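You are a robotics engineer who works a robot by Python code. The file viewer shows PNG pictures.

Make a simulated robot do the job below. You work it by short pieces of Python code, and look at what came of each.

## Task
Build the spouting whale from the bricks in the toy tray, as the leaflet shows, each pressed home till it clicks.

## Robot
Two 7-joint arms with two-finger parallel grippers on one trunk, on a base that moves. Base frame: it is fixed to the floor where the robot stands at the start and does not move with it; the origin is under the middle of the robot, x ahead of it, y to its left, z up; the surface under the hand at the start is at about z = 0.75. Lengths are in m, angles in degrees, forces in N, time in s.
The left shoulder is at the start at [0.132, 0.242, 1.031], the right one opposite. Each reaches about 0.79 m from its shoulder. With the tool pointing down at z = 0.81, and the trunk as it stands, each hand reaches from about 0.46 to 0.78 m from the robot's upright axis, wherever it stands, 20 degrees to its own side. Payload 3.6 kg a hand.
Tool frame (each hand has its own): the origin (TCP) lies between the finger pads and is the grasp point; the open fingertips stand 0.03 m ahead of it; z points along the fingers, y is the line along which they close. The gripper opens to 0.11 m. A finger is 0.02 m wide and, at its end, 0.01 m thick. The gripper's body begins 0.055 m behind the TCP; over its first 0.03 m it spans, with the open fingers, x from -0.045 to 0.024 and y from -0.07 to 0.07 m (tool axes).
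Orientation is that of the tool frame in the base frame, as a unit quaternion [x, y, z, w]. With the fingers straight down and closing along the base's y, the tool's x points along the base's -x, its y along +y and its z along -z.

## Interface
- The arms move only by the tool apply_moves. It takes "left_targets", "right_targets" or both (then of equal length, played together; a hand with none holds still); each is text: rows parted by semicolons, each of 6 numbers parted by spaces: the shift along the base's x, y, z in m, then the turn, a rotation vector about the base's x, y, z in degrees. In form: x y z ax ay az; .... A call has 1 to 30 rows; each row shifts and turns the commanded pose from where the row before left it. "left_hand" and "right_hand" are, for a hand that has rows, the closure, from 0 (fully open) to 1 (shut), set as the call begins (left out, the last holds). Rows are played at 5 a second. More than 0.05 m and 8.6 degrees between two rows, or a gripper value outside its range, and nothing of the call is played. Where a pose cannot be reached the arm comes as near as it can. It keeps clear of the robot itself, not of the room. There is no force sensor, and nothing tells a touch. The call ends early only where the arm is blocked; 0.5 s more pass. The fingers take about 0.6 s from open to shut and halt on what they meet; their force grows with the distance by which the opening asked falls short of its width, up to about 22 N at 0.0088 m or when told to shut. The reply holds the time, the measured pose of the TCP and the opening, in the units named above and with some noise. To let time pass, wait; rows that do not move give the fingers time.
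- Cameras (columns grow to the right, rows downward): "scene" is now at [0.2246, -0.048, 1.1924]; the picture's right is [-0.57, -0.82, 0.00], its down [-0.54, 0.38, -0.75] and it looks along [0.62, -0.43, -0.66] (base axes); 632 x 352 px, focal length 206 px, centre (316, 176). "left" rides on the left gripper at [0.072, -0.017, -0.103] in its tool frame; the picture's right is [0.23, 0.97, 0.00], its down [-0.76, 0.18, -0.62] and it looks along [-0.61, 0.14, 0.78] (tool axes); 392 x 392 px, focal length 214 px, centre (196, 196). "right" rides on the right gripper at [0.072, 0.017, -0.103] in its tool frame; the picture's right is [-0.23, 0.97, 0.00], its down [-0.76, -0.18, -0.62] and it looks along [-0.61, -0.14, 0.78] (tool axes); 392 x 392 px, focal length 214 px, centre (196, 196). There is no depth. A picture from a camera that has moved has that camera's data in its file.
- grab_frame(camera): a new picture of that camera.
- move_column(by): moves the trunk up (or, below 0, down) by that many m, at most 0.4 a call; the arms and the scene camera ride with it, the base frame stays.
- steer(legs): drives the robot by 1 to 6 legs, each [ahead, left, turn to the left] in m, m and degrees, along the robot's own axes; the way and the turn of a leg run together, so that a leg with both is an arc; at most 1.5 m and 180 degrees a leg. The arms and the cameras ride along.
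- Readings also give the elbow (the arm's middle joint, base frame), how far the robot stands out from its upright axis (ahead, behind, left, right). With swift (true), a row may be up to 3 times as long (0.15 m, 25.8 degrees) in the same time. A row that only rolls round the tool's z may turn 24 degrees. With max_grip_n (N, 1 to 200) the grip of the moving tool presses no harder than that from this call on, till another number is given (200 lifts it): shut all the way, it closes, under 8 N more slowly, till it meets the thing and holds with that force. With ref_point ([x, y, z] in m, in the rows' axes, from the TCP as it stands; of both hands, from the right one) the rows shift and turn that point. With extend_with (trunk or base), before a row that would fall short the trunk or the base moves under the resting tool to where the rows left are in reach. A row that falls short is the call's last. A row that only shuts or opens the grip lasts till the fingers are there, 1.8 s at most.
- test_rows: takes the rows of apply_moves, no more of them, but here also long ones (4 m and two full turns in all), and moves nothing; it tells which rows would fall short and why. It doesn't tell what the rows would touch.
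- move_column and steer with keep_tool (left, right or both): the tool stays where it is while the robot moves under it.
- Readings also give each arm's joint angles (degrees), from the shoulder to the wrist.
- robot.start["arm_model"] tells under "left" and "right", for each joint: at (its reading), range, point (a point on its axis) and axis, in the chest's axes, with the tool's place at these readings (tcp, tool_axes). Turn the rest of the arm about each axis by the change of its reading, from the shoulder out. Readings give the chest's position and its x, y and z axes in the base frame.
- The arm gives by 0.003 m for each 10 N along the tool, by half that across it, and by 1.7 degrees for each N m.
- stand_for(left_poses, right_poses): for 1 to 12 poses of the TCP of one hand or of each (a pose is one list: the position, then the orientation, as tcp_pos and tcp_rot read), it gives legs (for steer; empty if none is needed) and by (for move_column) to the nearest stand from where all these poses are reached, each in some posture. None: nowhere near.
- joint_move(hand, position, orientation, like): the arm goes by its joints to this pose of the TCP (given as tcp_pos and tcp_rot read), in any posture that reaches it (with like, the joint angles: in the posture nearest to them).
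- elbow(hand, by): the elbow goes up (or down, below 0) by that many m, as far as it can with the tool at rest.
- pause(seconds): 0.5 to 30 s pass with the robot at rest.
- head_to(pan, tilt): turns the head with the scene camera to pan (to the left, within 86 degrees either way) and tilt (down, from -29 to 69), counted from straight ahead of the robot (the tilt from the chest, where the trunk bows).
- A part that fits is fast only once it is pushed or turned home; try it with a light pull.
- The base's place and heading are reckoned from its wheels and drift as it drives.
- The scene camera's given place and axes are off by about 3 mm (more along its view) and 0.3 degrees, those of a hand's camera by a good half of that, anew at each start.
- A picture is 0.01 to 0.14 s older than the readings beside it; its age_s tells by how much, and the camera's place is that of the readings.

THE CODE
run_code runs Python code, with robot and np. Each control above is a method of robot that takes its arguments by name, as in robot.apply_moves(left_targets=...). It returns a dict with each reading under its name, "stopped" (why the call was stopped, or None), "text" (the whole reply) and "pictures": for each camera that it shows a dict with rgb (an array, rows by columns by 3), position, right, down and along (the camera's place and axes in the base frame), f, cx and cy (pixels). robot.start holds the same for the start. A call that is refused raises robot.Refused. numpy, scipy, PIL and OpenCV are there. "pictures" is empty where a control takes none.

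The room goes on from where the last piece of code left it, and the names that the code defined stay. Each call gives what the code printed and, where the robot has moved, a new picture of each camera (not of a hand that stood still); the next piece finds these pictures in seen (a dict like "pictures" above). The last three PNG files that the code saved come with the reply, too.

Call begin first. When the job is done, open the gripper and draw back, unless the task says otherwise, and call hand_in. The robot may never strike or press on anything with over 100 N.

Request:
begin()

```text
The code runs in /workdir/runs/start0.
time: 0.0
left_tcp_pos: [0.4098, -0.0407, 0.9993]
left_tcp_rot: [0.0, 1.0, 0.001, -0.001]
left_width: 0.1098
left_joint angles: [141.5, 6.7, -93.4, 101.1, 154.5, -102.3, 123.7]
left_elbow: [0.3945, 0.2505, 1.1974]
right_tcp_pos: [0.3283, -0.4254, 0.9652]
right_tcp_rot: [-0.001, 1.0, 0.001, 0.0]
right_width: 0.1102
right_joint angles: [42.9, 141.5, -28.5, 132.5, 152.3, -77.8, 31.2]
right_elbow: [0.0574, -0.4471, 1.2558]
trunk travel left (down, up): [-0.15, 0.613]
robot x, y, heading: [0.0009, 0.0003, -0.3]
stands out: [0.478, 0.27, 0.309, 0.519]
chest position: [0.1124, 0.0008, 1.0375]
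chest axes: [[0.9497, 0.0001, -0.3131], [0.0, 1.0, 0.0002], [0.3131, -0.0002, 0.9497]]
head pan, tilt: [-34.7, 41.4]
at 0 s; pictures: scene, right, left
```

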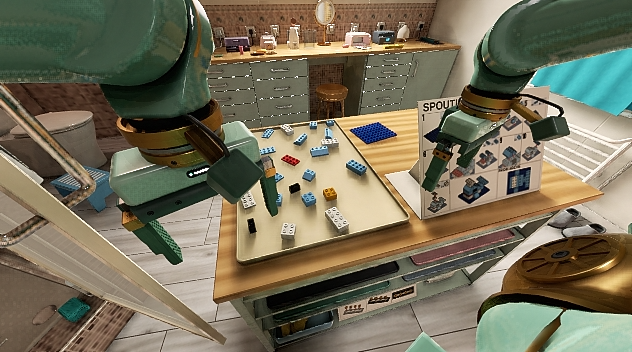

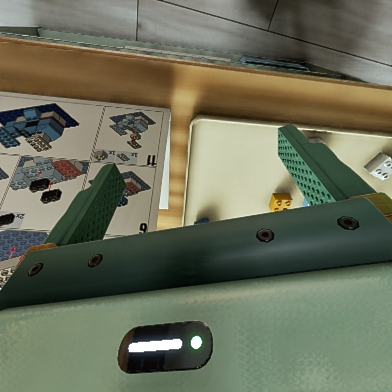

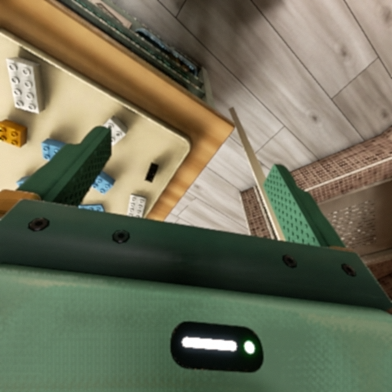

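```python
import numpy as np, json
from PIL import Image
s=robot.start
for k,v in s.items():
    if k not in('pictures','text'): print(k,v)
for k,p in s['pictures'].items():
    print(k,{a:(b if a!='rgb' else b.shape) for a,b in p.items()})
im=Image.fromarray(s['pictures']['scene']['rgb']); im.resize((im.width*3,im.height*3),Image.LANCZOS).save('s.png')
```

```text
stopped None
time 0.0
left_tcp_pos [0.4098, -0.0407, 0.9993]
left_tcp_rot [0.0, 1.0, 0.001, -0.001]
left_width 0.1098
left_joint angles [141.5, 6.7, -93.4, 101.1, 154.5, -102.3, 123.7]
left_elbow [0.3945, 0.2505, 1.1974]
right_tcp_pos [0.3283, -0.4254, 0.9652]
right_tcp_rot [-0.001, 1.0, 0.001, 0.0]
right_width 0.1102
right_joint angles [42.9, 141.5, -28.5, 132.5, 152.3, -77.8, 31.2]
right_elbow [0.0574, -0.4471, 1.2558]
trunk travel left (down, up) [-0.15, 0.613]
robot x, y, heading [0.0009, 0.0003, -0.3]
stands out [0.478, 0.27, 0.309, 0.519]
chest position [0.1124, 0.0008, 1.0375]
chest axes [[0.9497, 0.0001, -0.3131], [0.0, 1.0, 0.0002], [0.3131, -0.0002, 0.9497]]
head pan, tilt [-34.7, 41.4]
arm_model {'left': {'at': [141.47, 6.7, -93.38, 101.1, 154.46, -102.28, 123.74], 'range': [[-66.0, 170.0], [-23.0, 147.0], [-147.0, 147.0], [2.0, 144.0], [-164.0, 164.0], [-164.0, 164.0], [-172.0, 172.0]], 'point': [[0.0194, 0.1739, 0.0001], [0.0194, 0.2419, 0.0001], [0.0772, 0.2528, 0.0728], [0.2157, 0.2494, 0.2442], [0.2338, 0.1555, 0.2579], [0.2333, -0.0395, 0.2391], [0.2506, -0.0395, 0.1868]], 'axis': [[-0.0001, -1.0, 0.0002], [-0.7826, 0.0002, 0.6225], [-0.6183, -0.1168, -0.7772], [0.777, 0.0585, -0.6268], [0.0026, 0.9954, 0.096], [-0.8408, 0.4806, 0.2491], [-0.3133, 0.0003, 0.9497]], 'slides': [False, False, False, False, False, False, False], 'tcp': [0.2929, -0.0395, 0.0586], 'tool_axes': [[-0.9497, -0.0007, -0.3133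], [-0.0006, 1.0, -0.0005], [0.3133, -0.0003, -0.9497]]}, 'right': {'at': [42.93, 141.52, -28.45, 132.54, 152.29, -77.81, 31.19], 'range': [[-66.0, 170.0], [-23.0, 147.0], [-147.0, 147.0], [2.0, 144.0], [-164.0, 164.0], [-164.0, 164.0], [-172.0, 172.0]], 'point': [[0.0193, -0.1735, 0.0002], [0.0193, -0.2415, 0.0002], [-0.0306, -0.2997, 0.0538], [-0.1225, -0.4465, 0.1901], [-0.0266, -0.4538, 0.2002], [0.166, -0.4252, 0.1795], [0.1832, -0.4252, 0.1272]], 'axis': [[-0.0001, -1.0, 0.0002], [-0.7319, -0.0001, -0.6815], [-0.5335, -0.6221, 0.5731], [-0.0241, 0.6884, 0.7249], [0.9836, 0.1458, -0.1058], [0.5823, -0.7409, -0.3346], [0.3131, -0.0002, -0.9497]], 'slides': [False, False, False, False, False, False, False], 'tcp': [0.2255, -0.4252, -0.001], 'tool_axes': [[-0.9497, 0.0002, -0.3131], [0.0002, 1.0, -0.0001], [0.3131, -0.0002, -0.9497]]}}
scene {'position': array([ 0.2246, -0.048 ,  1.1924]), 'right': array([-5.688e-01, -8.225e-01,  2.000e-04]), 'down': array([-0.5441,  0.3761, -0.75  ]), 'along': array([ 0.6168, -0.4267, -0.6614]), 'f': 205.5, 'cx': 316.0, 'cy': 176.0, 'age_s': 0.089, 'rgb': (352, 632, 3)}
right {'position': array([ 0.2552, -0.4087,  1.0674]), 'right': array([ 2.258e-01,  9.742e-01, -8.000e-04]), 'down': array([ 0.7625, -0.1762,  0.6225]), 'along': array([ 0.6063, -0.1413, -0.7826]), 'f': 214.2, 'cx': 196.0, 'cy': 196.0, 'age_s': 0.104, 'rgb': (392, 392, 3)}
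left {'position': array([ 0.3363, -0.0568,  1.1032]), 'right': array([-2.296e-01,  9.733e-01,  4.000e-04]), 'down': array([0.7613, 0.1793, 0.6232]), 'along': array([ 0.6065,  0.1434, -0.7821]), 'f': 214.2, 'cx': 196.0, 'cy': 196.0, 'age_s': 0.084, 'rgb': (392, 392, 3)}
at 0 s; pictures: s.png
```

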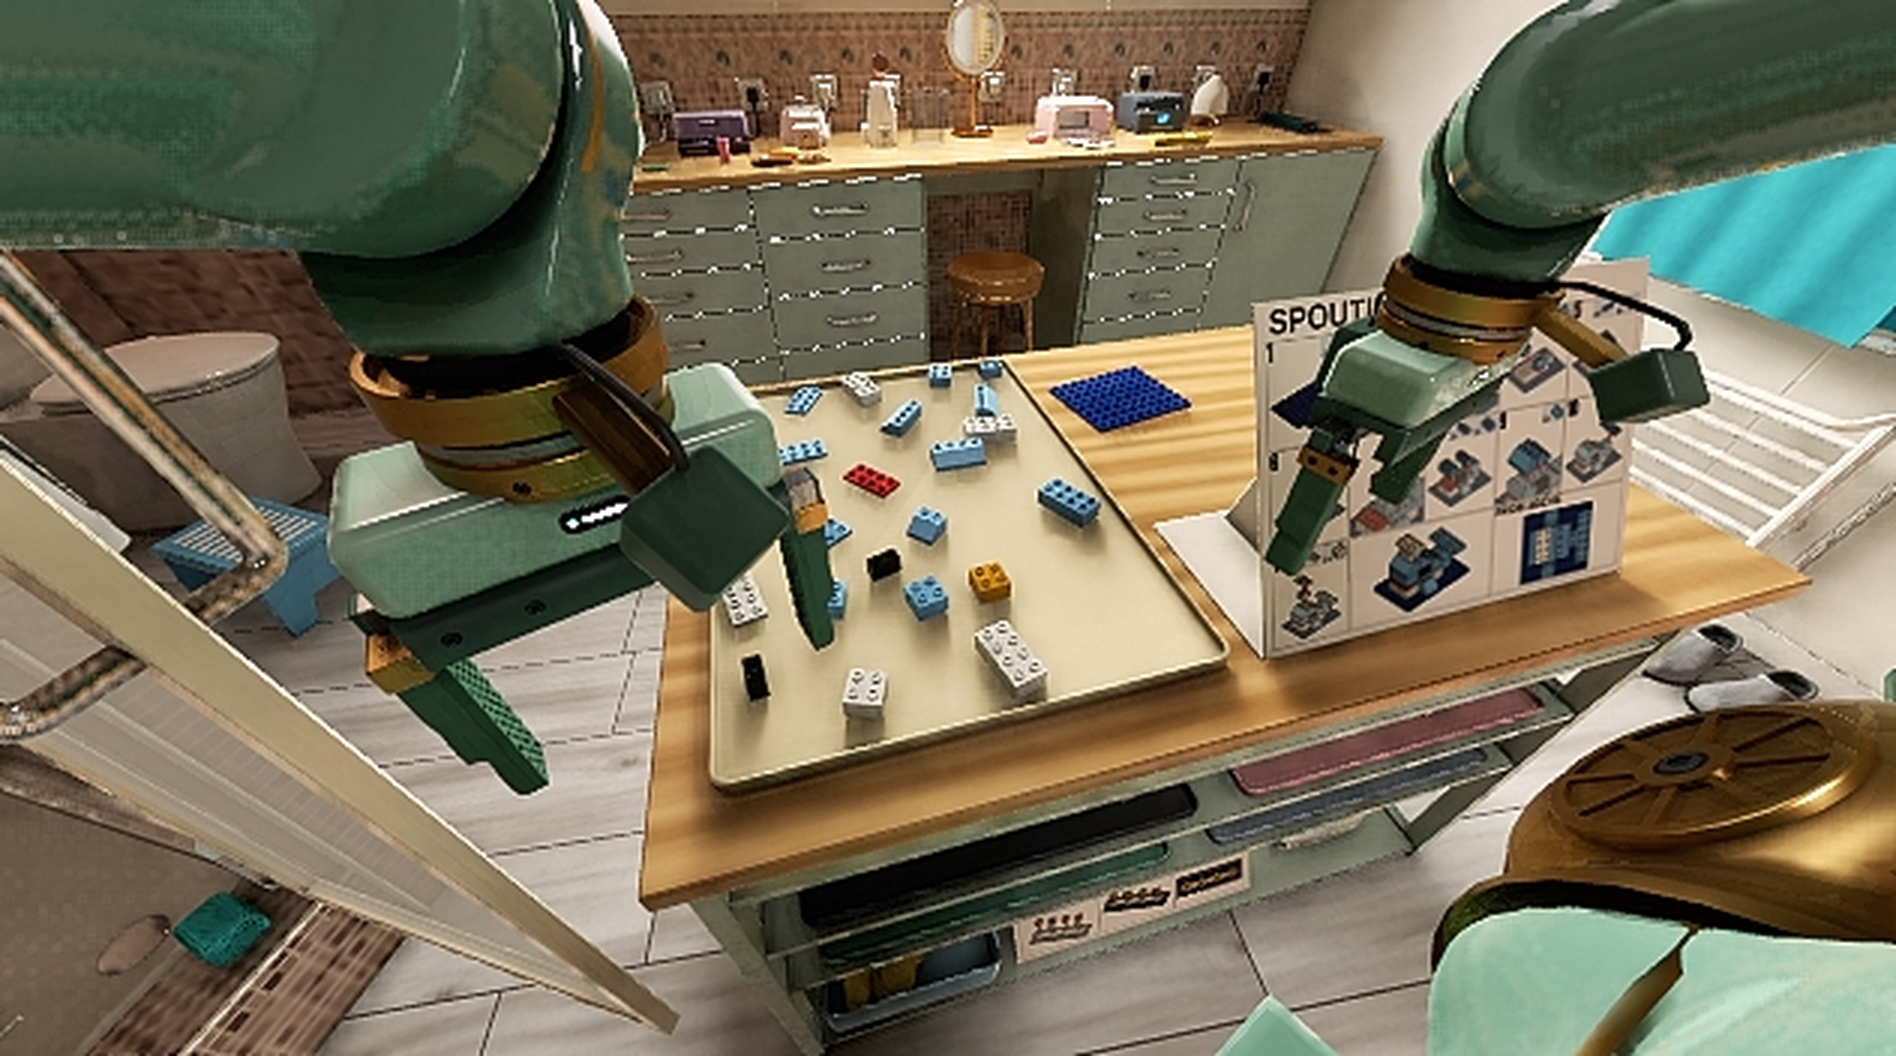

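```python
from scipy.spatial.transform import Rotation as Rot
import cv2
def ray(p,u,v):
    d=np.array(p['along'])+np.array(p['right'])*(u-p['cx'])/p['f']+np.array(p['down'])*(v-p['cy'])/p['f']
    return d/np.linalg.norm(d)
def bp(p,u,v,z):
    d=ray(p,u,v); o=np.array(p['position']); return o+d*(z-o[2])/d[2]
def proj(p,X):
    X=np.asarray(X,float)-np.array(p['position'])
    a=X@np.array(p['along'])
    return np.stack([p['cx']+p['f']*(X@np.array(p['right']))/a,p['cy']+p['f']*(X@np.array(p['down']))/a],-1)
def show(p,name,box=None,k=3):
    im=Image.fromarray(p['rgb'] if isinstance(p,dict) else p)
    if box: im=im.crop(box)
    im.resize((int(im.width*k),int(im.height*k)),Image.LANCZOS).save(name)
np.set_printoptions(precision=4,suppress=True,linewidth=160)
P=s['pictures']['scene']
for n,(u,v) in dict(tableNL=(642,903),tableNR=(1810,578),tableFar=(1250,327),tableFar2=(760,385),trayNL=(715,785),trayNR=(1228,662),trayFR=(1000,360),p1=(1050,390),p2=(1135,367),p3=(1190,402),p4=(1102,432),leafL=(1265,658),leafR=(1620,572),foot=(1153,525)).items():
    print(n,bp(P,u/3,v/3,0.75))
```

```text
tableNL [0.4495 0.0352 0.75  ]
tableNR [ 0.0882 -0.9955  0.75  ]
tableFar [ 0.7719 -1.0588  0.75  ]
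tableFar2 [ 1.0563 -0.2868  0.75  ]
trayNL [ 0.4993 -0.0294  0.75  ]
trayNR [ 0.3535 -0.4336  0.75  ]
trayFR [ 0.9188 -0.6274  0.75  ]
p1 [ 0.8024 -0.628   0.75  ]
p2 [ 0.7819 -0.784   0.75  ]
p3 [ 0.6641 -0.7677  0.75  ]
p4 [ 0.6791 -0.6091  0.75  ]
leafL [ 0.3378 -0.4639  0.75  ]
leafR [ 0.1986 -0.8505  0.75  ]
foot [ 0.5141 -0.5202  0.75  ]
at 0 s; pictures: none, as the robot has not moved
```

```python
import time
ST=dict(robot.start)
def upd(r):
    for k,v in r.items():
        if k not in ('pictures',): ST[k]=v
    if r.get('stopped'): print('STOPPED:',r['stopped'])
    return r
def grab(c):
    r=robot.grab_frame(camera=c); upd(r); return r['pictures'][c]
def head(p,t): return upd(robot.head_to(pan=p,tilt=t))
ims=[]
views={}
for pan,tilt in [(80,35),(20,35),(-80,35),(-25,10)]:
    r=head(pan,tilt); p=grab('scene'); views[(pan,tilt)]=p; ims.append(p['rgb'])
print(r['text'])
big=np.vstack([np.hstack(ims[:2]),np.hstack(ims[2:])])
show(big,'a.png',k=1.5)
```

```text
time: 7.8
left_tcp_pos: [0.4098, -0.0407, 0.9993]
left_tcp_rot: [0.0, 1.0, 0.001, -0.001]
left_width: 0.1098
left_joint angles: [141.5, 6.7, -93.4, 101.1, 154.5, -102.3, 123.7]
left_elbow: [0.3945, 0.2505, 1.1974]
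right_tcp_pos: [0.3283, -0.4254, 0.9652]
right_tcp_rot: [-0.001, 1.0, 0.001, 0.0]
right_width: 0.1102
right_joint angles: [42.9, 141.5, -28.5, 132.5, 152.3, -77.8, 31.2]
right_elbow: [0.0574, -0.4471, 1.2558]
trunk travel left (down, up): [-0.15, 0.613]
robot x, y, heading: [0.0009, 0.0003, -0.3]
stands out: [0.478, 0.27, 0.309, 0.519]
chest position: [0.1124, 0.0008, 1.0375]
chest axes: [[0.9497, 0.0001, -0.3131], [0.0, 1.0, 0.0002], [0.3131, -0.0002, 0.9497]]
head pan, tilt: [-25.1, 9.9]
at 8 s; pictures: scene, a.png
```

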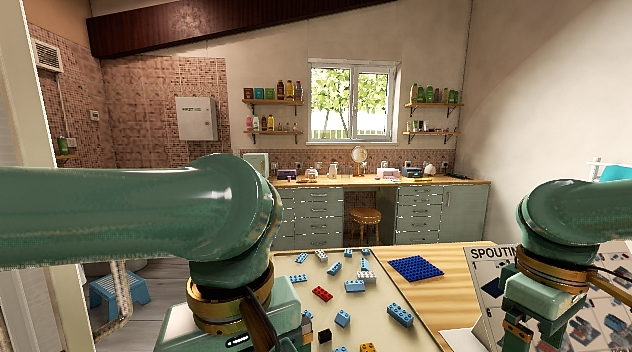

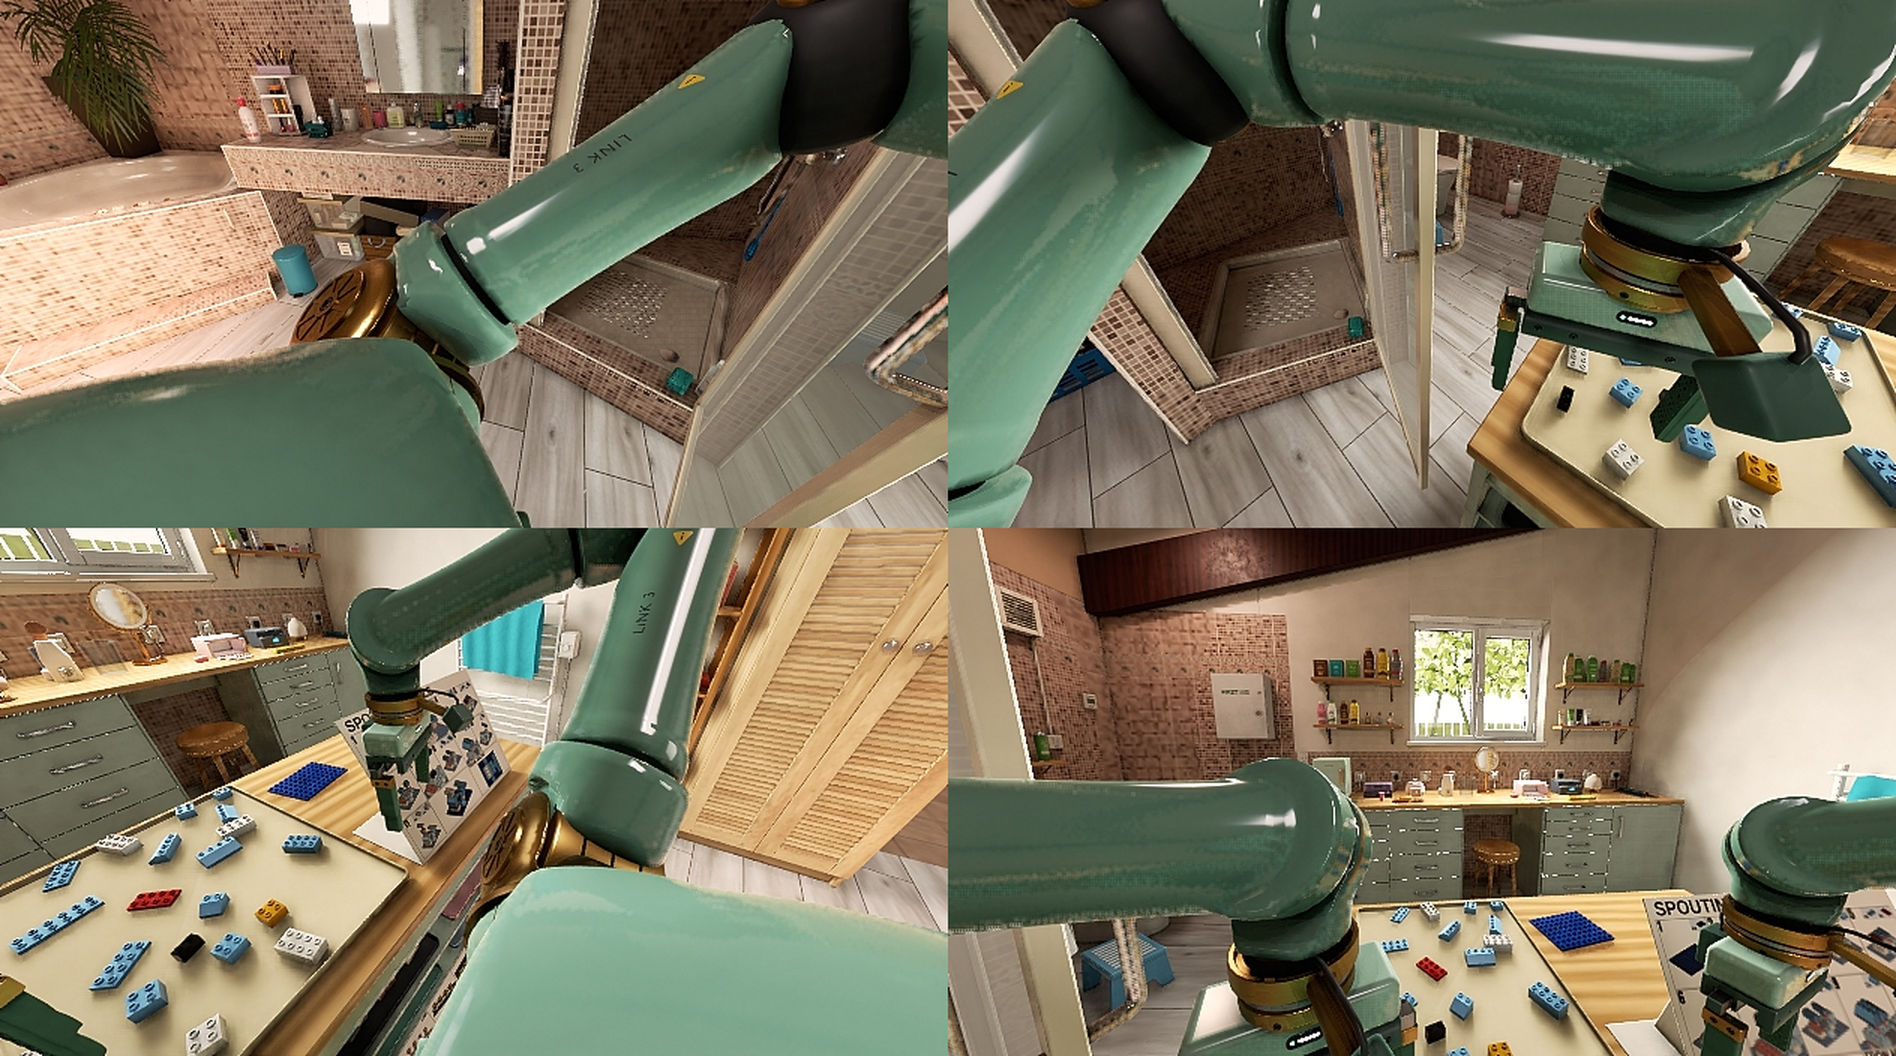

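```python
views['start']=P
def tri(obs):
    A=np.zeros((3,3));b=np.zeros(3)
    for p,(u,v) in obs:
        d=ray(p,u,v);o=np.array(p['position']);M=np.eye(3)-np.outer(d,d);A+=M;b+=M@o
    X=np.linalg.solve(A,b)
    return X,[np.round(proj(p,X)-np.array(uv),1) for p,uv in obs]
v=views[(20,35)]
print('door edge',bp(v,1425/1.5-632,488/1.5,0.02),'hinge',bp(v,1378/1.5-632,372/1.5,0.05))
print('door edge start',bp(P,675/3,1030/3,0.02))
for k in views: print(k,views[k]['position'])
R_=s['pictures']['right'];L_=s['pictures']['left']
print('table corner',tri([(P,(642/3,903/3)),(L_,(235,126))]))
print('white 2x2',tri([(P,(865/3,685/3)),(L_,(116,129))]))
print('leaf BL',tri([(P,(1265/3,658/3)),(R_,(170,109))]))
print('yellow',tri([(P,(989/3,575/3)),(L_,(11,131)),(R_,(281,203))]))
show(R_,'r.png');show(L_,'l.png')
```

```text
door edge [0.6211 0.159  0.02  ] hinge [0.9472 0.4909 0.05  ]
door edge start [0.6168 0.1766 0.02  ]
(80, 35) [0.1707 0.0866 1.2018]
(20, 35) [0.2382 0.0298 1.2018]
(-80, 35) [ 0.1709 -0.0869  1.2018]
(-25, 10) [ 0.2397 -0.0396  1.2422]
start [ 0.2246 -0.048   1.1924]
table corner (array([0.4478, 0.0352, 0.7542]), [array([-0.5,  0. ]), array([-0.4, -0.3])])
white 2x2 (array([ 0.4763, -0.1449,  0.804 ]), [array([-1.1,  1.1]), array([-2.5,  0.1])])
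leaf BL (array([ 0.3386, -0.4669,  0.7468]), [array([ 0., -0.]), array([-0.,  0.])])
yellow (array([ 0.5366, -0.3146,  0.77  ]), [array([1. , 0.7]), array([0.6, 2.1]), array([0.4, 0.1])])
at 8 s; pictures: r.png, l.png
```

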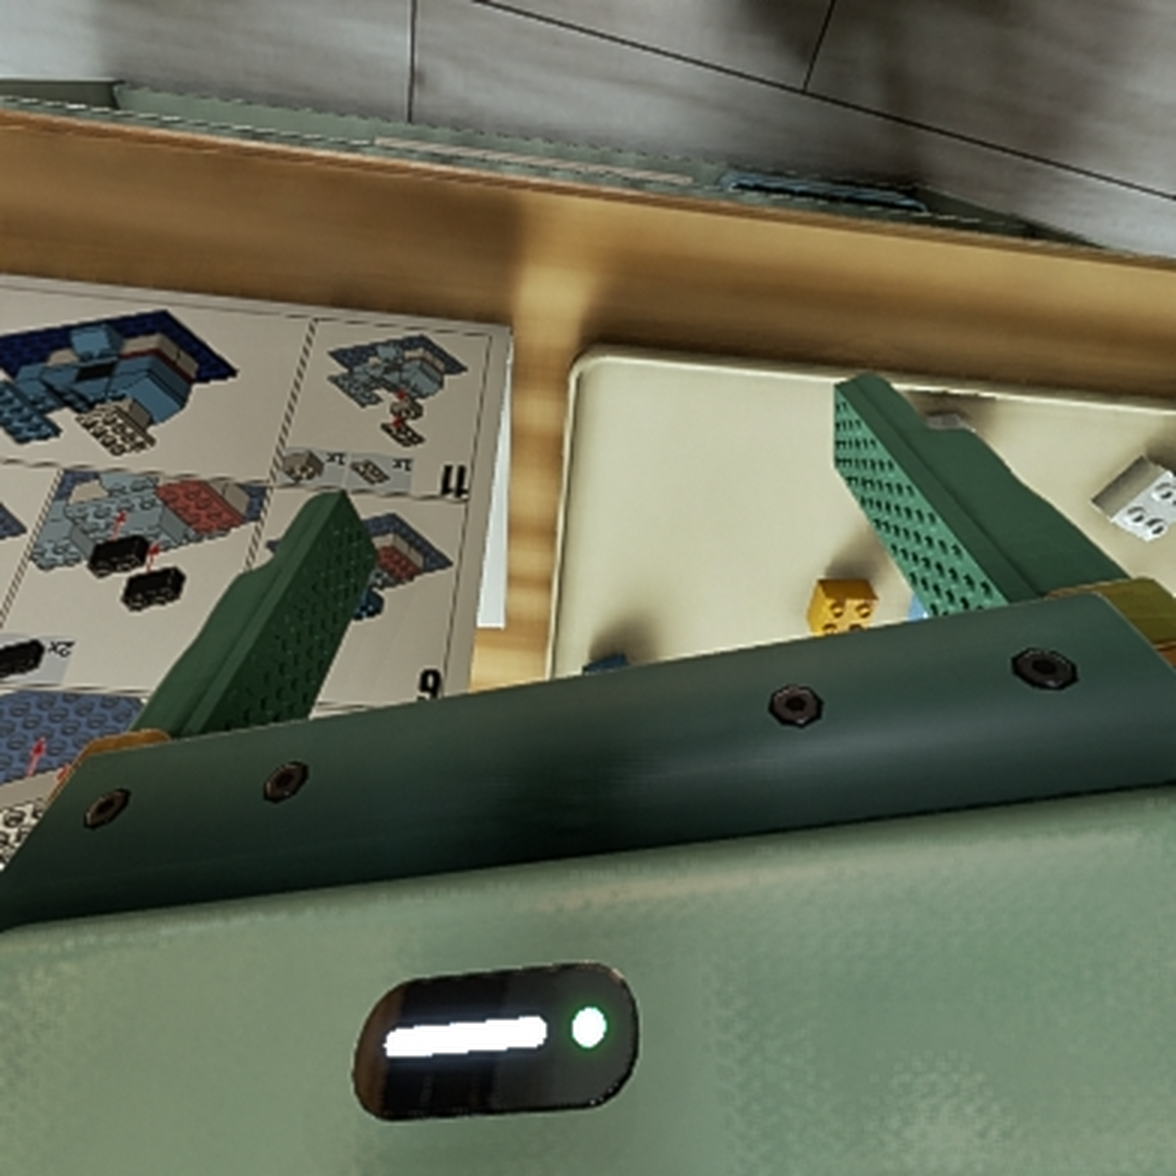

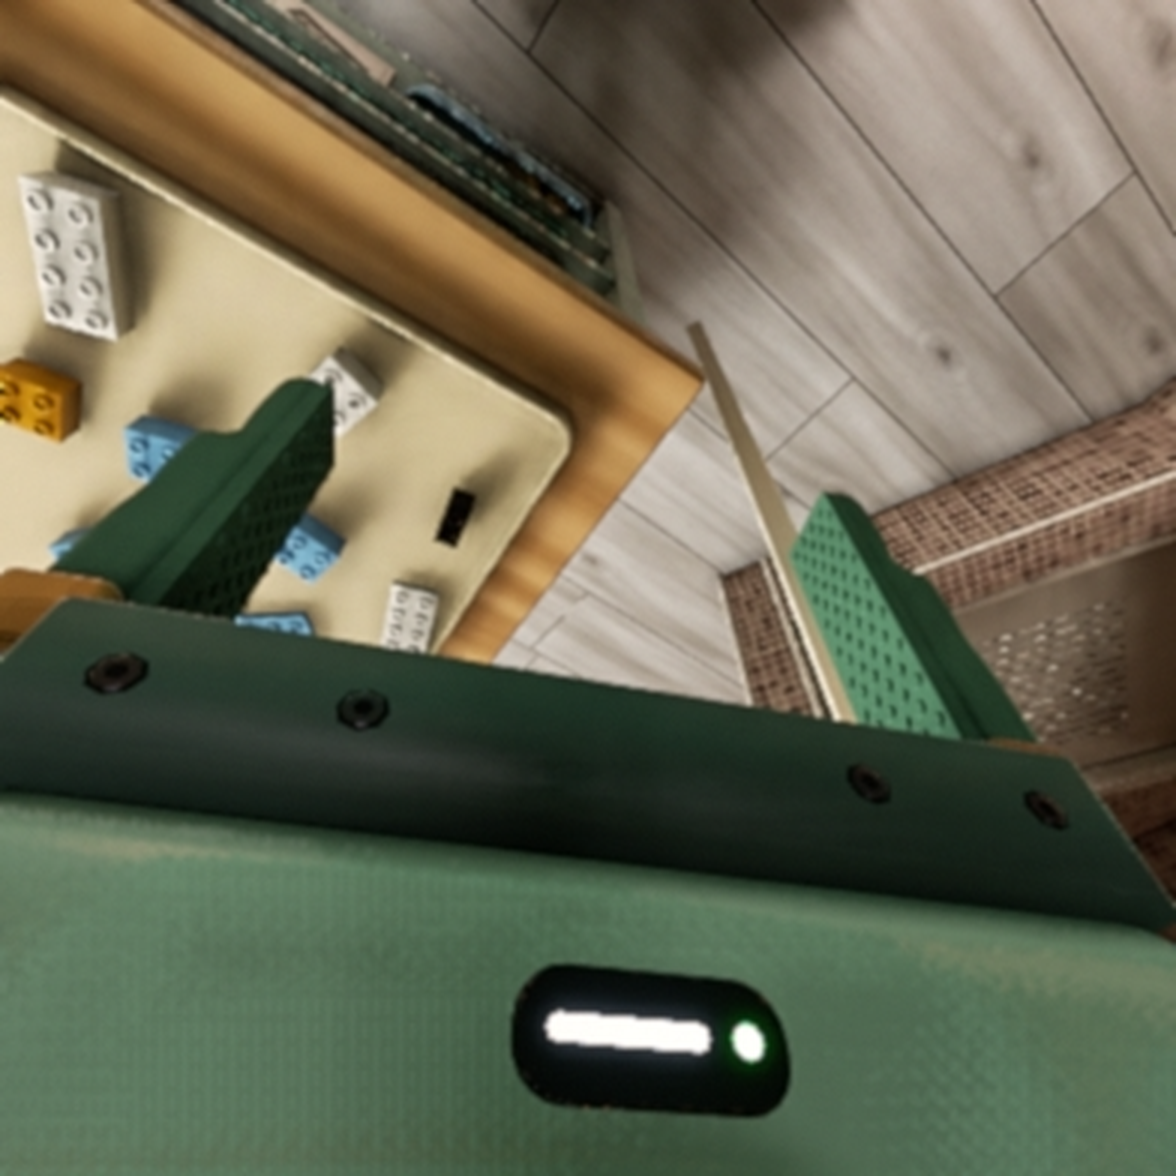

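```python
TH=np.radians(-19.3)
U=np.array([np.cos(TH),np.sin(TH),0]);V=np.array([-np.sin(TH),np.cos(TH),0]);Z=np.array([0,0,1.])
def W(u,v,z): return U*u+V*v+Z*z
def uvz(X): return np.array([X@U,X@V,X[2]])
def bpl(p,u,v,X0,n):
    d=ray(p,u,v);o=np.array(p['position']);return o+d*((X0-o)@n)/(d@n)
BL=bp(P,1265/3,658/3,0.75);BR=bp(P,1620/3,572/3,0.75)
ex=(BR-BL)/np.linalg.norm(BR-BL)
TL=bpl(P,1253/3,303/3,BL,ex);TR=bpl(P,1648/3,258/3,BR,ex)
print(uvz(BL),uvz(BR),uvz(TL),uvz(TR))
def pose(h): return np.array(ST[h+'_tcp_pos']),Rot.from_quat(ST[h+'_tcp_rot'])
def rows_between(p0,r0,p1,r1,step=0.04,ang=7.5,nmin=1):
    d=np.array(p1)-p0; rv=np.degrees((r1*r0.inv()).as_rotvec())
    n=max(nmin,int(np.ceil(np.linalg.norm(d)/step)),int(np.ceil(np.linalg.norm(rv)/ang)))
    return [np.r_[d/n,rv/n]]*n
def fmt(rows): return '; '.join(' '.join('%.6f'%x for x in r) for r in rows)
def play(h,rows,grip=None,**kw):
    r=None
    for i in range(0,len(rows),30):
        a={h+'_targets':fmt(rows[i:i+30])}
        if grip is not None: a[h+'_hand']=grip
        r=upd(robot.apply_moves(**a,**kw))
        if r.get('stopped'): break
    return r
def test(h,p1,r1):
    p0,r0=pose(h); rows=rows_between(p0,r0,p1,r1)
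    if len(rows)>30: rows=rows_between(p0,r0,p1,r1,step=9,ang=999,nmin=30)
    return robot.test_rows(**{h+'_targets':fmt(rows)})['text']
def goto(h,p1,r1=None,grip=None,step=0.04,ang=7.5,**kw):
    p0,r0=pose(h)
    if r1 is None: r1=r0
    r=play(h,rows_between(p0,r0,p1,r1,step,ang),grip,**kw)
    p,q=pose(h); e=p-np.array(p1); ea=np.degrees((q*r1.inv()).magnitude())
    if np.linalg.norm(e)>0.003 or ea>1.5: print('goto err',e,ea)
    return r
RD=Rot.from_quat([0,1,0,0])
def down(yaw,tilt=0):
    # yaw in base frame deg; tilt>0 swings the fingers forward
    return Rot.from_euler('z',yaw,degrees=True)*Rot.from_euler('y',-tilt,degrees=True)*RD
print(uvz(pose('right')[0]))
print(down(-19.3,40).as_matrix())
print(test('right',W(0.38,-0.33,0.97),down(-19.3,0)))
print(test('right',W(0.40,-0.50,0.90),down(-19.3,40)))
```

```text
[ 0.4721 -0.3262  0.75  ] [ 0.4685 -0.737   0.75  ] [ 0.6252 -0.3275  1.0057] [ 0.6207 -0.7384  1.0061]
[ 0.4505 -0.293   0.9652]
[[-0.723   0.3305  0.6067]
 [ 0.2532  0.9438 -0.2125]
 [-0.6428  0.     -0.766 ]]
every row is in reach
right hand would fall short: row 6 (row 6: joint 1, 2 at its end (1 is at the shoulder); short by 0.024 m and 5.0 degrees; another posture of the arm reaches the last pose; with extend_with the robot looks for a place from which the rows are in reach)
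at 8 s; pictures: scene
```

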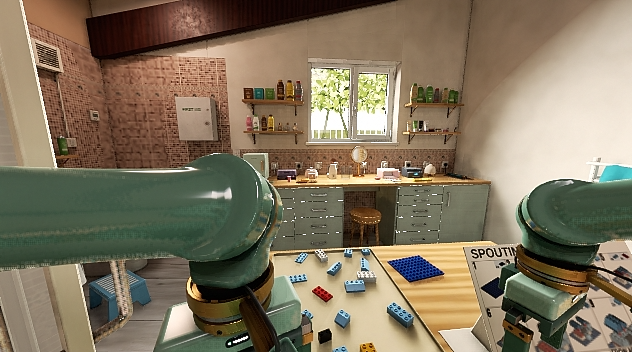

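```python
AM=robot.start['arm_model']
def fk_chest(h,q):
    m=AM[h]; R=np.eye(3); t=np.zeros(3); pts=[];axs=[]
    for i in range(7):
        a=np.array(m['axis'][i]);a/=np.linalg.norm(a);p=np.array(m['point'][i])
        pts.append(R@p+t);axs.append(R@a)
        Ri=Rot.from_rotvec(a*np.radians(q[i]-m['at'][i])).as_matrix()
        t=R@(p-Ri@p)+t; R=R@Ri
    T=R@np.array(m['tcp'])+t; A=R@np.array(m['tool_axes']).T
    return T,A,np.array(pts),np.array(axs)
def chest(): return np.array(ST['chest position']),np.array(ST['chest axes']).T
def fk(h,q,ch=None):
    c,C=ch or chest(); T,A,pts,axs=fk_chest(h,q)
    return c+C@T,C@A,c+pts@C.T,axs@C.T
def ik(h,p,r,q0,ch=None,it=60,margin=4):
    q=np.array(q0,float);rg=np.array(AM[h]['range']);Rm=r.as_matrix()
    for k in range(it):
        T,A,pts,axs=fk(h,q,ch)
        e=np.r_[p-T,0.25*Rot.from_matrix(Rm@A.T).as_rotvec()]
        if np.linalg.norm(e)<2e-4: break
        J=np.vstack([np.cross(axs,T-pts).T,0.25*axs.T])
        dq=J.T@np.linalg.solve(J@J.T+1e-4*np.eye(6),e)
        dq=np.degrees(dq); dq*=min(1,15/np.abs(dq).max())
        q=np.clip(q+dq,rg[:,0]+margin,rg[:,1]-margin)
    return q,np.linalg.norm(e)
for h in('left','right'):
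    T,A,pts,_=fk(h,ST[h+'_joint angles']);print(T,pose(h)[0]);print(pts)
LT=(TL-BL)/np.linalg.norm(TL-BL);LN=np.cross(ex,LT);print(uvz(LN),np.linalg.norm(TL-BL))
def leafpose(sx,t,tilt,yaw=-19.3,d=0.085):
    r=down(yaw,tilt); X=BL+ex*sx+LT*t
    return X-r.apply([0,0,d]),r
for sx,t in [(0.04,0.24),(0.2,0.24),(0.37,0.24),(0.04,0.06),(0.2,0.06),(0.37,0.06)]:
    for tilt in (25,40):
        p,r=leafpose(sx,t,tilt); print(sx,t,tilt,uvz(p),test('right',p,r)[:150])
for yaw in (0,):
    print(robot.stand_for(right_poses=[list(W(0.92,-0.42,0.79))+list(down(-19.3).as_quat())])['text'])
```

```text
[ 0.4089 -0.0386  1.0015] [ 0.4098 -0.0407  0.9993]
[[ 0.1309  0.1747  1.0316]
 [ 0.1309  0.2427  1.0316]
 [ 0.2085  0.2536  1.0826]
 [ 0.3936  0.2502  1.2021]
 [ 0.4151  0.1563  1.2094]
 [ 0.4088 -0.0387  1.1916]
 [ 0.4089 -0.0387  1.1365]]
[ 0.3263 -0.4246  0.9657] [ 0.3283 -0.4254  0.9652]
[[ 0.1308 -0.1727  1.0316]
 [ 0.1308 -0.2407  1.0316]
 [ 0.1002 -0.2989  1.0981]
 [ 0.0557 -0.4458  1.2563]
 [ 0.1499 -0.4532  1.2358]
 [ 0.3264 -0.4247  1.1557]
 [ 0.3263 -0.4247  1.1007]]
[-0.8578  0.0075  0.5139] 0.2980363087472745
0.04 0.24 25 [ 0.5592 -0.3672  1.0329] every row is in reach
0.04 0.24 40 [ 0.5404 -0.3672  1.021 ] every row is in reach
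0.2 0.24 25 [ 0.5578 -0.5272  1.0329] every row is in reach
0.2 0.24 40 [ 0.539  -0.5272  1.021 ] every row is in reach
0.37 0.24 25 [ 0.5563 -0.6972  1.0329] right hand would fall short: row 11 (row 11: the arm is stretched; short by 0.004 m and 0.0 degrees; the last pose is in reach with the trunk moved by
0.37 0.24 40 [ 0.5376 -0.6972  1.021 ] every row is in reach
0.04 0.06 25 [ 0.4667 -0.3664  0.8785] every row is in reach
0.04 0.06 40 [ 0.4479 -0.3664  0.8666] right hand would fall short: row 4, 5, 6 (row 4: joint 4 at its end (1 is at the shoulder); short by 0.018 m and 7.0 degrees; the last pose is in reac
0.2 0.06 25 [ 0.4653 -0.5264  0.8785] every row is in reach
0.2 0.06 40 [ 0.4465 -0.5264  0.8666] every row is in reach
0.37 0.06 25 [ 0.4638 -0.6964  0.8785] every row is in reach
0.37 0.06 40 [ 0.4451 -0.6964  0.8666] every row is in reach
legs: [[0.075, -0.375, 0.0], [0.0, 0.0, 15.0]]
by: 0.0
at 8 s; pictures: scene
```

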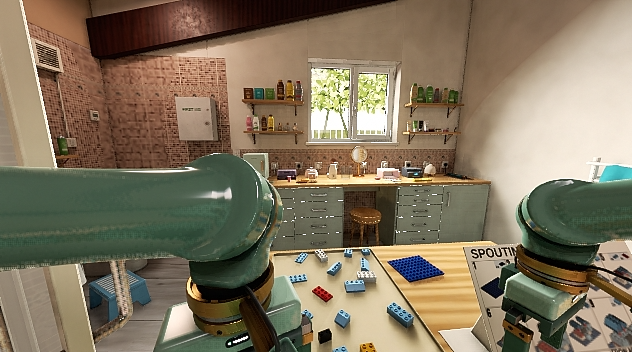

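```python
head(-60,35)
p,r=leafpose(0.06,0.22,35,d=0.15)
print(uvz(p),test('right',p,r))
goto('right',p,r)
LV=[grab('right')]
p,r=leafpose(0.2,0.18,35,d=0.16)
print(uvz(p),test('right',p,r))
goto('right',p,r)
LV.append(grab('right'))
show(np.hstack([x['rgb'][::-1,::-1] for x in LV]),'a.png',k=2.5)
```

```text
[ 0.4986 -0.3872  1.0616] every row is in reach
[ 0.4711 -0.527   1.0355] every row is in reach
at 13 s; pictures: scene, right, a.png
```

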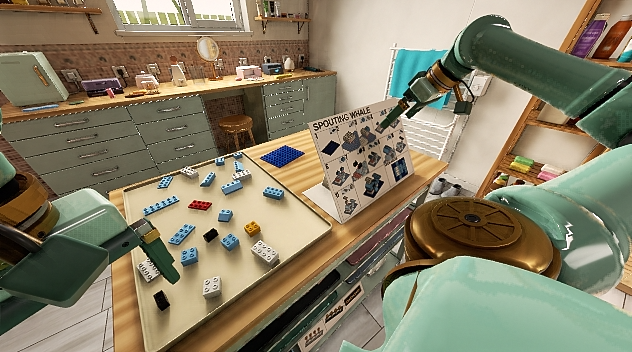

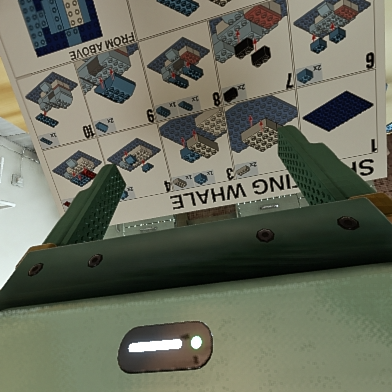

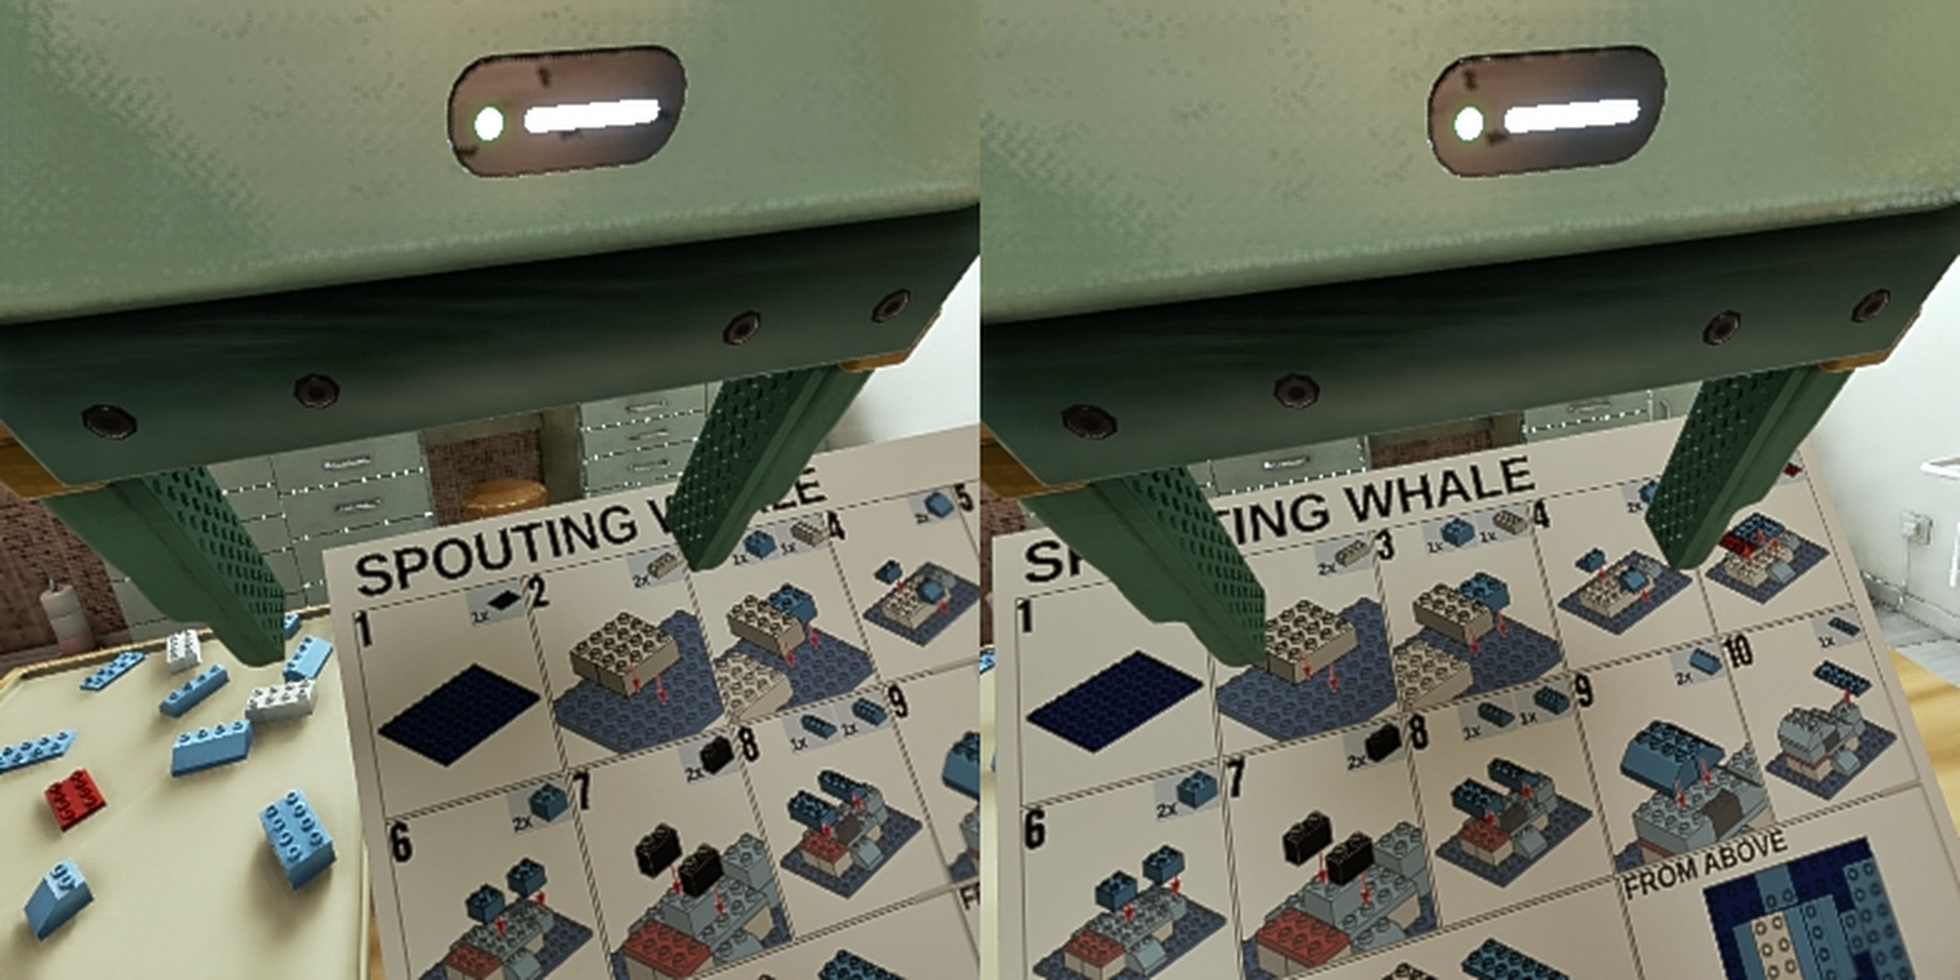

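```python
def rectify(p,O,e1,e2,w,h,res,interp=cv2.INTER_CUBIC):
    # O top-left corner; e1 right; e2 down
    xs=(np.arange(int(w/res))+.5)*res; ys=(np.arange(int(h/res))+.5)*res
    G=O+xs[None,:,None]*e1+ys[:,None,None]*e2
    uv=proj(p,G).astype(np.float32)-0.5
    return cv2.remap(p['rgb'],uv[...,0],uv[...,1],interp)
a=[rectify(x,BL+LT*0.31-ex*0.01,ex,-LT,0.44,0.32,0.00045) for x in LV]
show(np.hstack(a),'a.png',k=1)
def tri_from_rot(x,y,i): return (392-(x-980*i)/2.5,392-y/2.5)
for n,a,b in [('plate corner',(378,732),(1027,718)),('6top',(400,825),(1033,810)),('4',(838,515),(1541,503))]:
    X,e=tri([(LV[0],tri_from_rot(*a,0)),(LV[1],tri_from_rot(*b,1))]);print(n,(X-BL)@LN,e)
```

```text
plate corner 0.008222435241666834 [array([ 0.1, -0.6]), array([-0.2,  0.5])]
6top 0.010495465956031564 [array([ 0.1, -0.5]), array([-0.2,  0.5])]
4 0.009695358919976912 [array([ 0. , -0.1]), array([-0. ,  0.2])]
at 13 s; pictures: a.png
```

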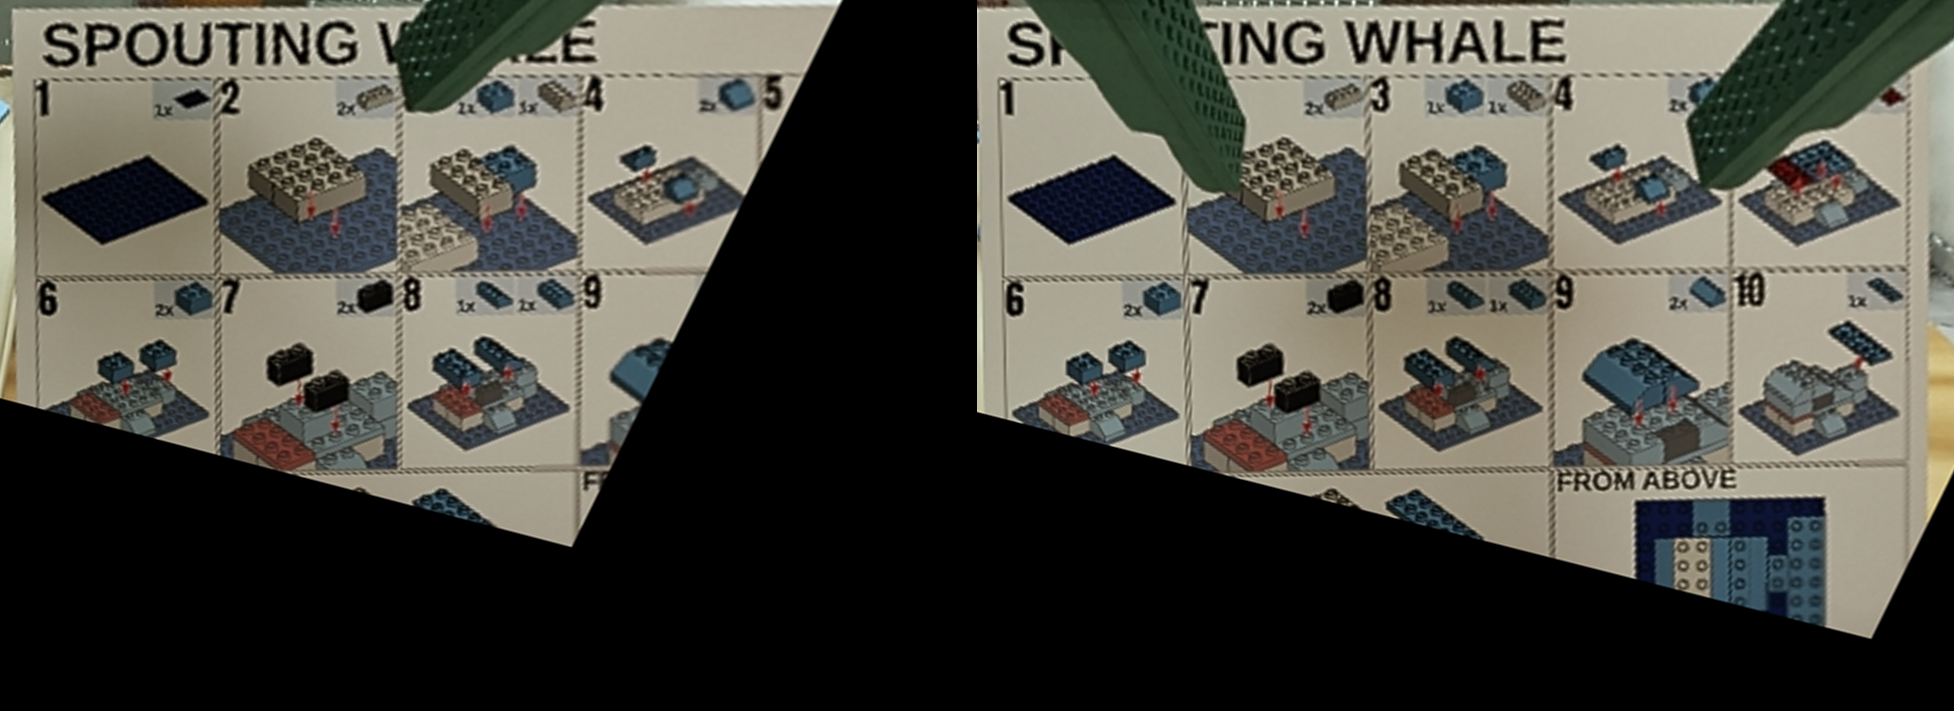

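```python
BL0=BL.copy();BL=BL0+LN*0.009
def panelpose(sx,t,tilt=42,yaw=-19.3,off=(0.026,0.007,0.068)):
    r=down(yaw,tilt); X=BL+ex*sx+LT*t
    return X-r.apply(off),r
SX=[0.045,0.126,0.207,0.288,0.37];TT=[0.231,0.143,0.054]
for t in TT:
    for sx in SX:
        p,r=panelpose(sx,t); print(sx,t,uvz(p),test('right',p,r)[:120])
```

```text
0.045 0.231 [ 0.5565 -0.3791  1.0207] every row is in reach
0.126 0.231 [ 0.5558 -0.4601  1.0207] every row is in reach
0.207 0.231 [ 0.5551 -0.5411  1.0207] every row is in reach
0.288 0.231 [ 0.5544 -0.6221  1.0207] every row is in reach
0.37 0.231 [ 0.5537 -0.7041  1.0207] every row is in reach
0.045 0.143 [ 0.5113 -0.3787  0.9452] every row is in reach
0.126 0.143 [ 0.5106 -0.4597  0.9452] every row is in reach
0.207 0.143 [ 0.5099 -0.5407  0.9452] every row is in reach
0.288 0.143 [ 0.5092 -0.6217  0.9452] every row is in reach
0.37 0.143 [ 0.5085 -0.7037  0.9452] every row is in reach
0.045 0.054 [ 0.4655 -0.3783  0.8689] right hand would fall short: row 6 (row 6: joint 4 at its end (1 is at the shoulder); short by 0.01 m and 0.0 degrees; t
0.126 0.054 [ 0.4648 -0.4593  0.8689] every row is in reach
0.207 0.054 [ 0.4641 -0.5403  0.8689] every row is in reach
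0.288 0.054 [ 0.4634 -0.6213  0.8689] every row is in reach
0.37 0.054 [ 0.4627 -0.7033  0.8689] every row is in reach
at 13 s; pictures: scene
```

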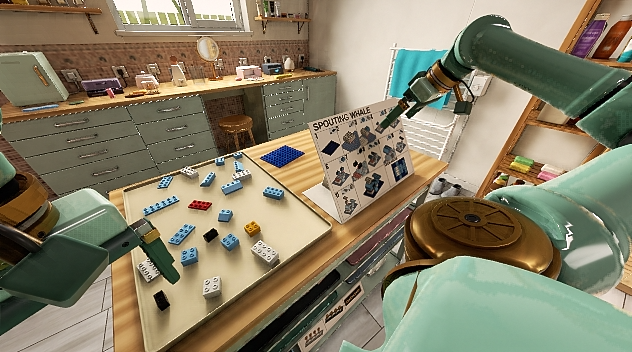

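```python
rng=np.random.default_rng(0)
PAN={}
def scan(key,sx,t,n=6,tilt=42,yaw=-19.3):
    fr=[]
    for i in range(n):
        d=rng.uniform(-0.004,0.004,2) if i else np.zeros(2)
        p,r=panelpose(sx+d[0],t+d[1],tilt,yaw)
        goto('right',p,r); fr.append(grab('right'))
    PAN[key]=(sx,t,fr)
def merge(key,w=0.096,h=0.102,res=0.00011,sharp=1.0):
    sx,t,fr=PAN[key]
    O=BL+ex*(sx-w/2)+LT*(t+h/2)
    ims=[rectify(x,O,ex,-LT,w,h,res).astype(np.float32) for x in fr]
    g=lambda a: cv2.GaussianBlur(cv2.cvtColor(a,cv2.COLOR_RGB2GRAY),(0,0),3)
    ref=g(ims[0]);acc=[ims[0]]
    m=np.zeros(ref.shape,np.uint8);H,W_=ref.shape;m[int(.15*H):int(.92*H),int(.15*W_):int(.85*W_)]=255
    for a in ims[1:]:
        M=np.eye(2,3,dtype=np.float32)
        try:
            _,M=cv2.findTransformECC(ref,g(a),M,cv2.MOTION_AFFINE,(3,60,1e-6),m,1)
        except Exception as e: print('ecc fail');continue
        acc.append(cv2.warpAffine(a,M,(W_,H),flags=cv2.INTER_CUBIC|cv2.WARP_INVERSE_MAP))
    a=np.mean(acc,0)
    a=a+sharp*(a-cv2.GaussianBlur(a,(0,0),5))
    wp=np.percentile(a.reshape(-1,3),90,axis=0)
    a=255*np.clip(a/wp*0.95,0,1)**0.7
    return a.astype(np.uint8)
scan(3,SX[2],TT[0]);scan(2,SX[1],TT[0])
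show(np.hstack([merge(2),merge(3)]),'a.png',k=1)
```

```text
at 21 s; pictures: scene, right, a.png
```

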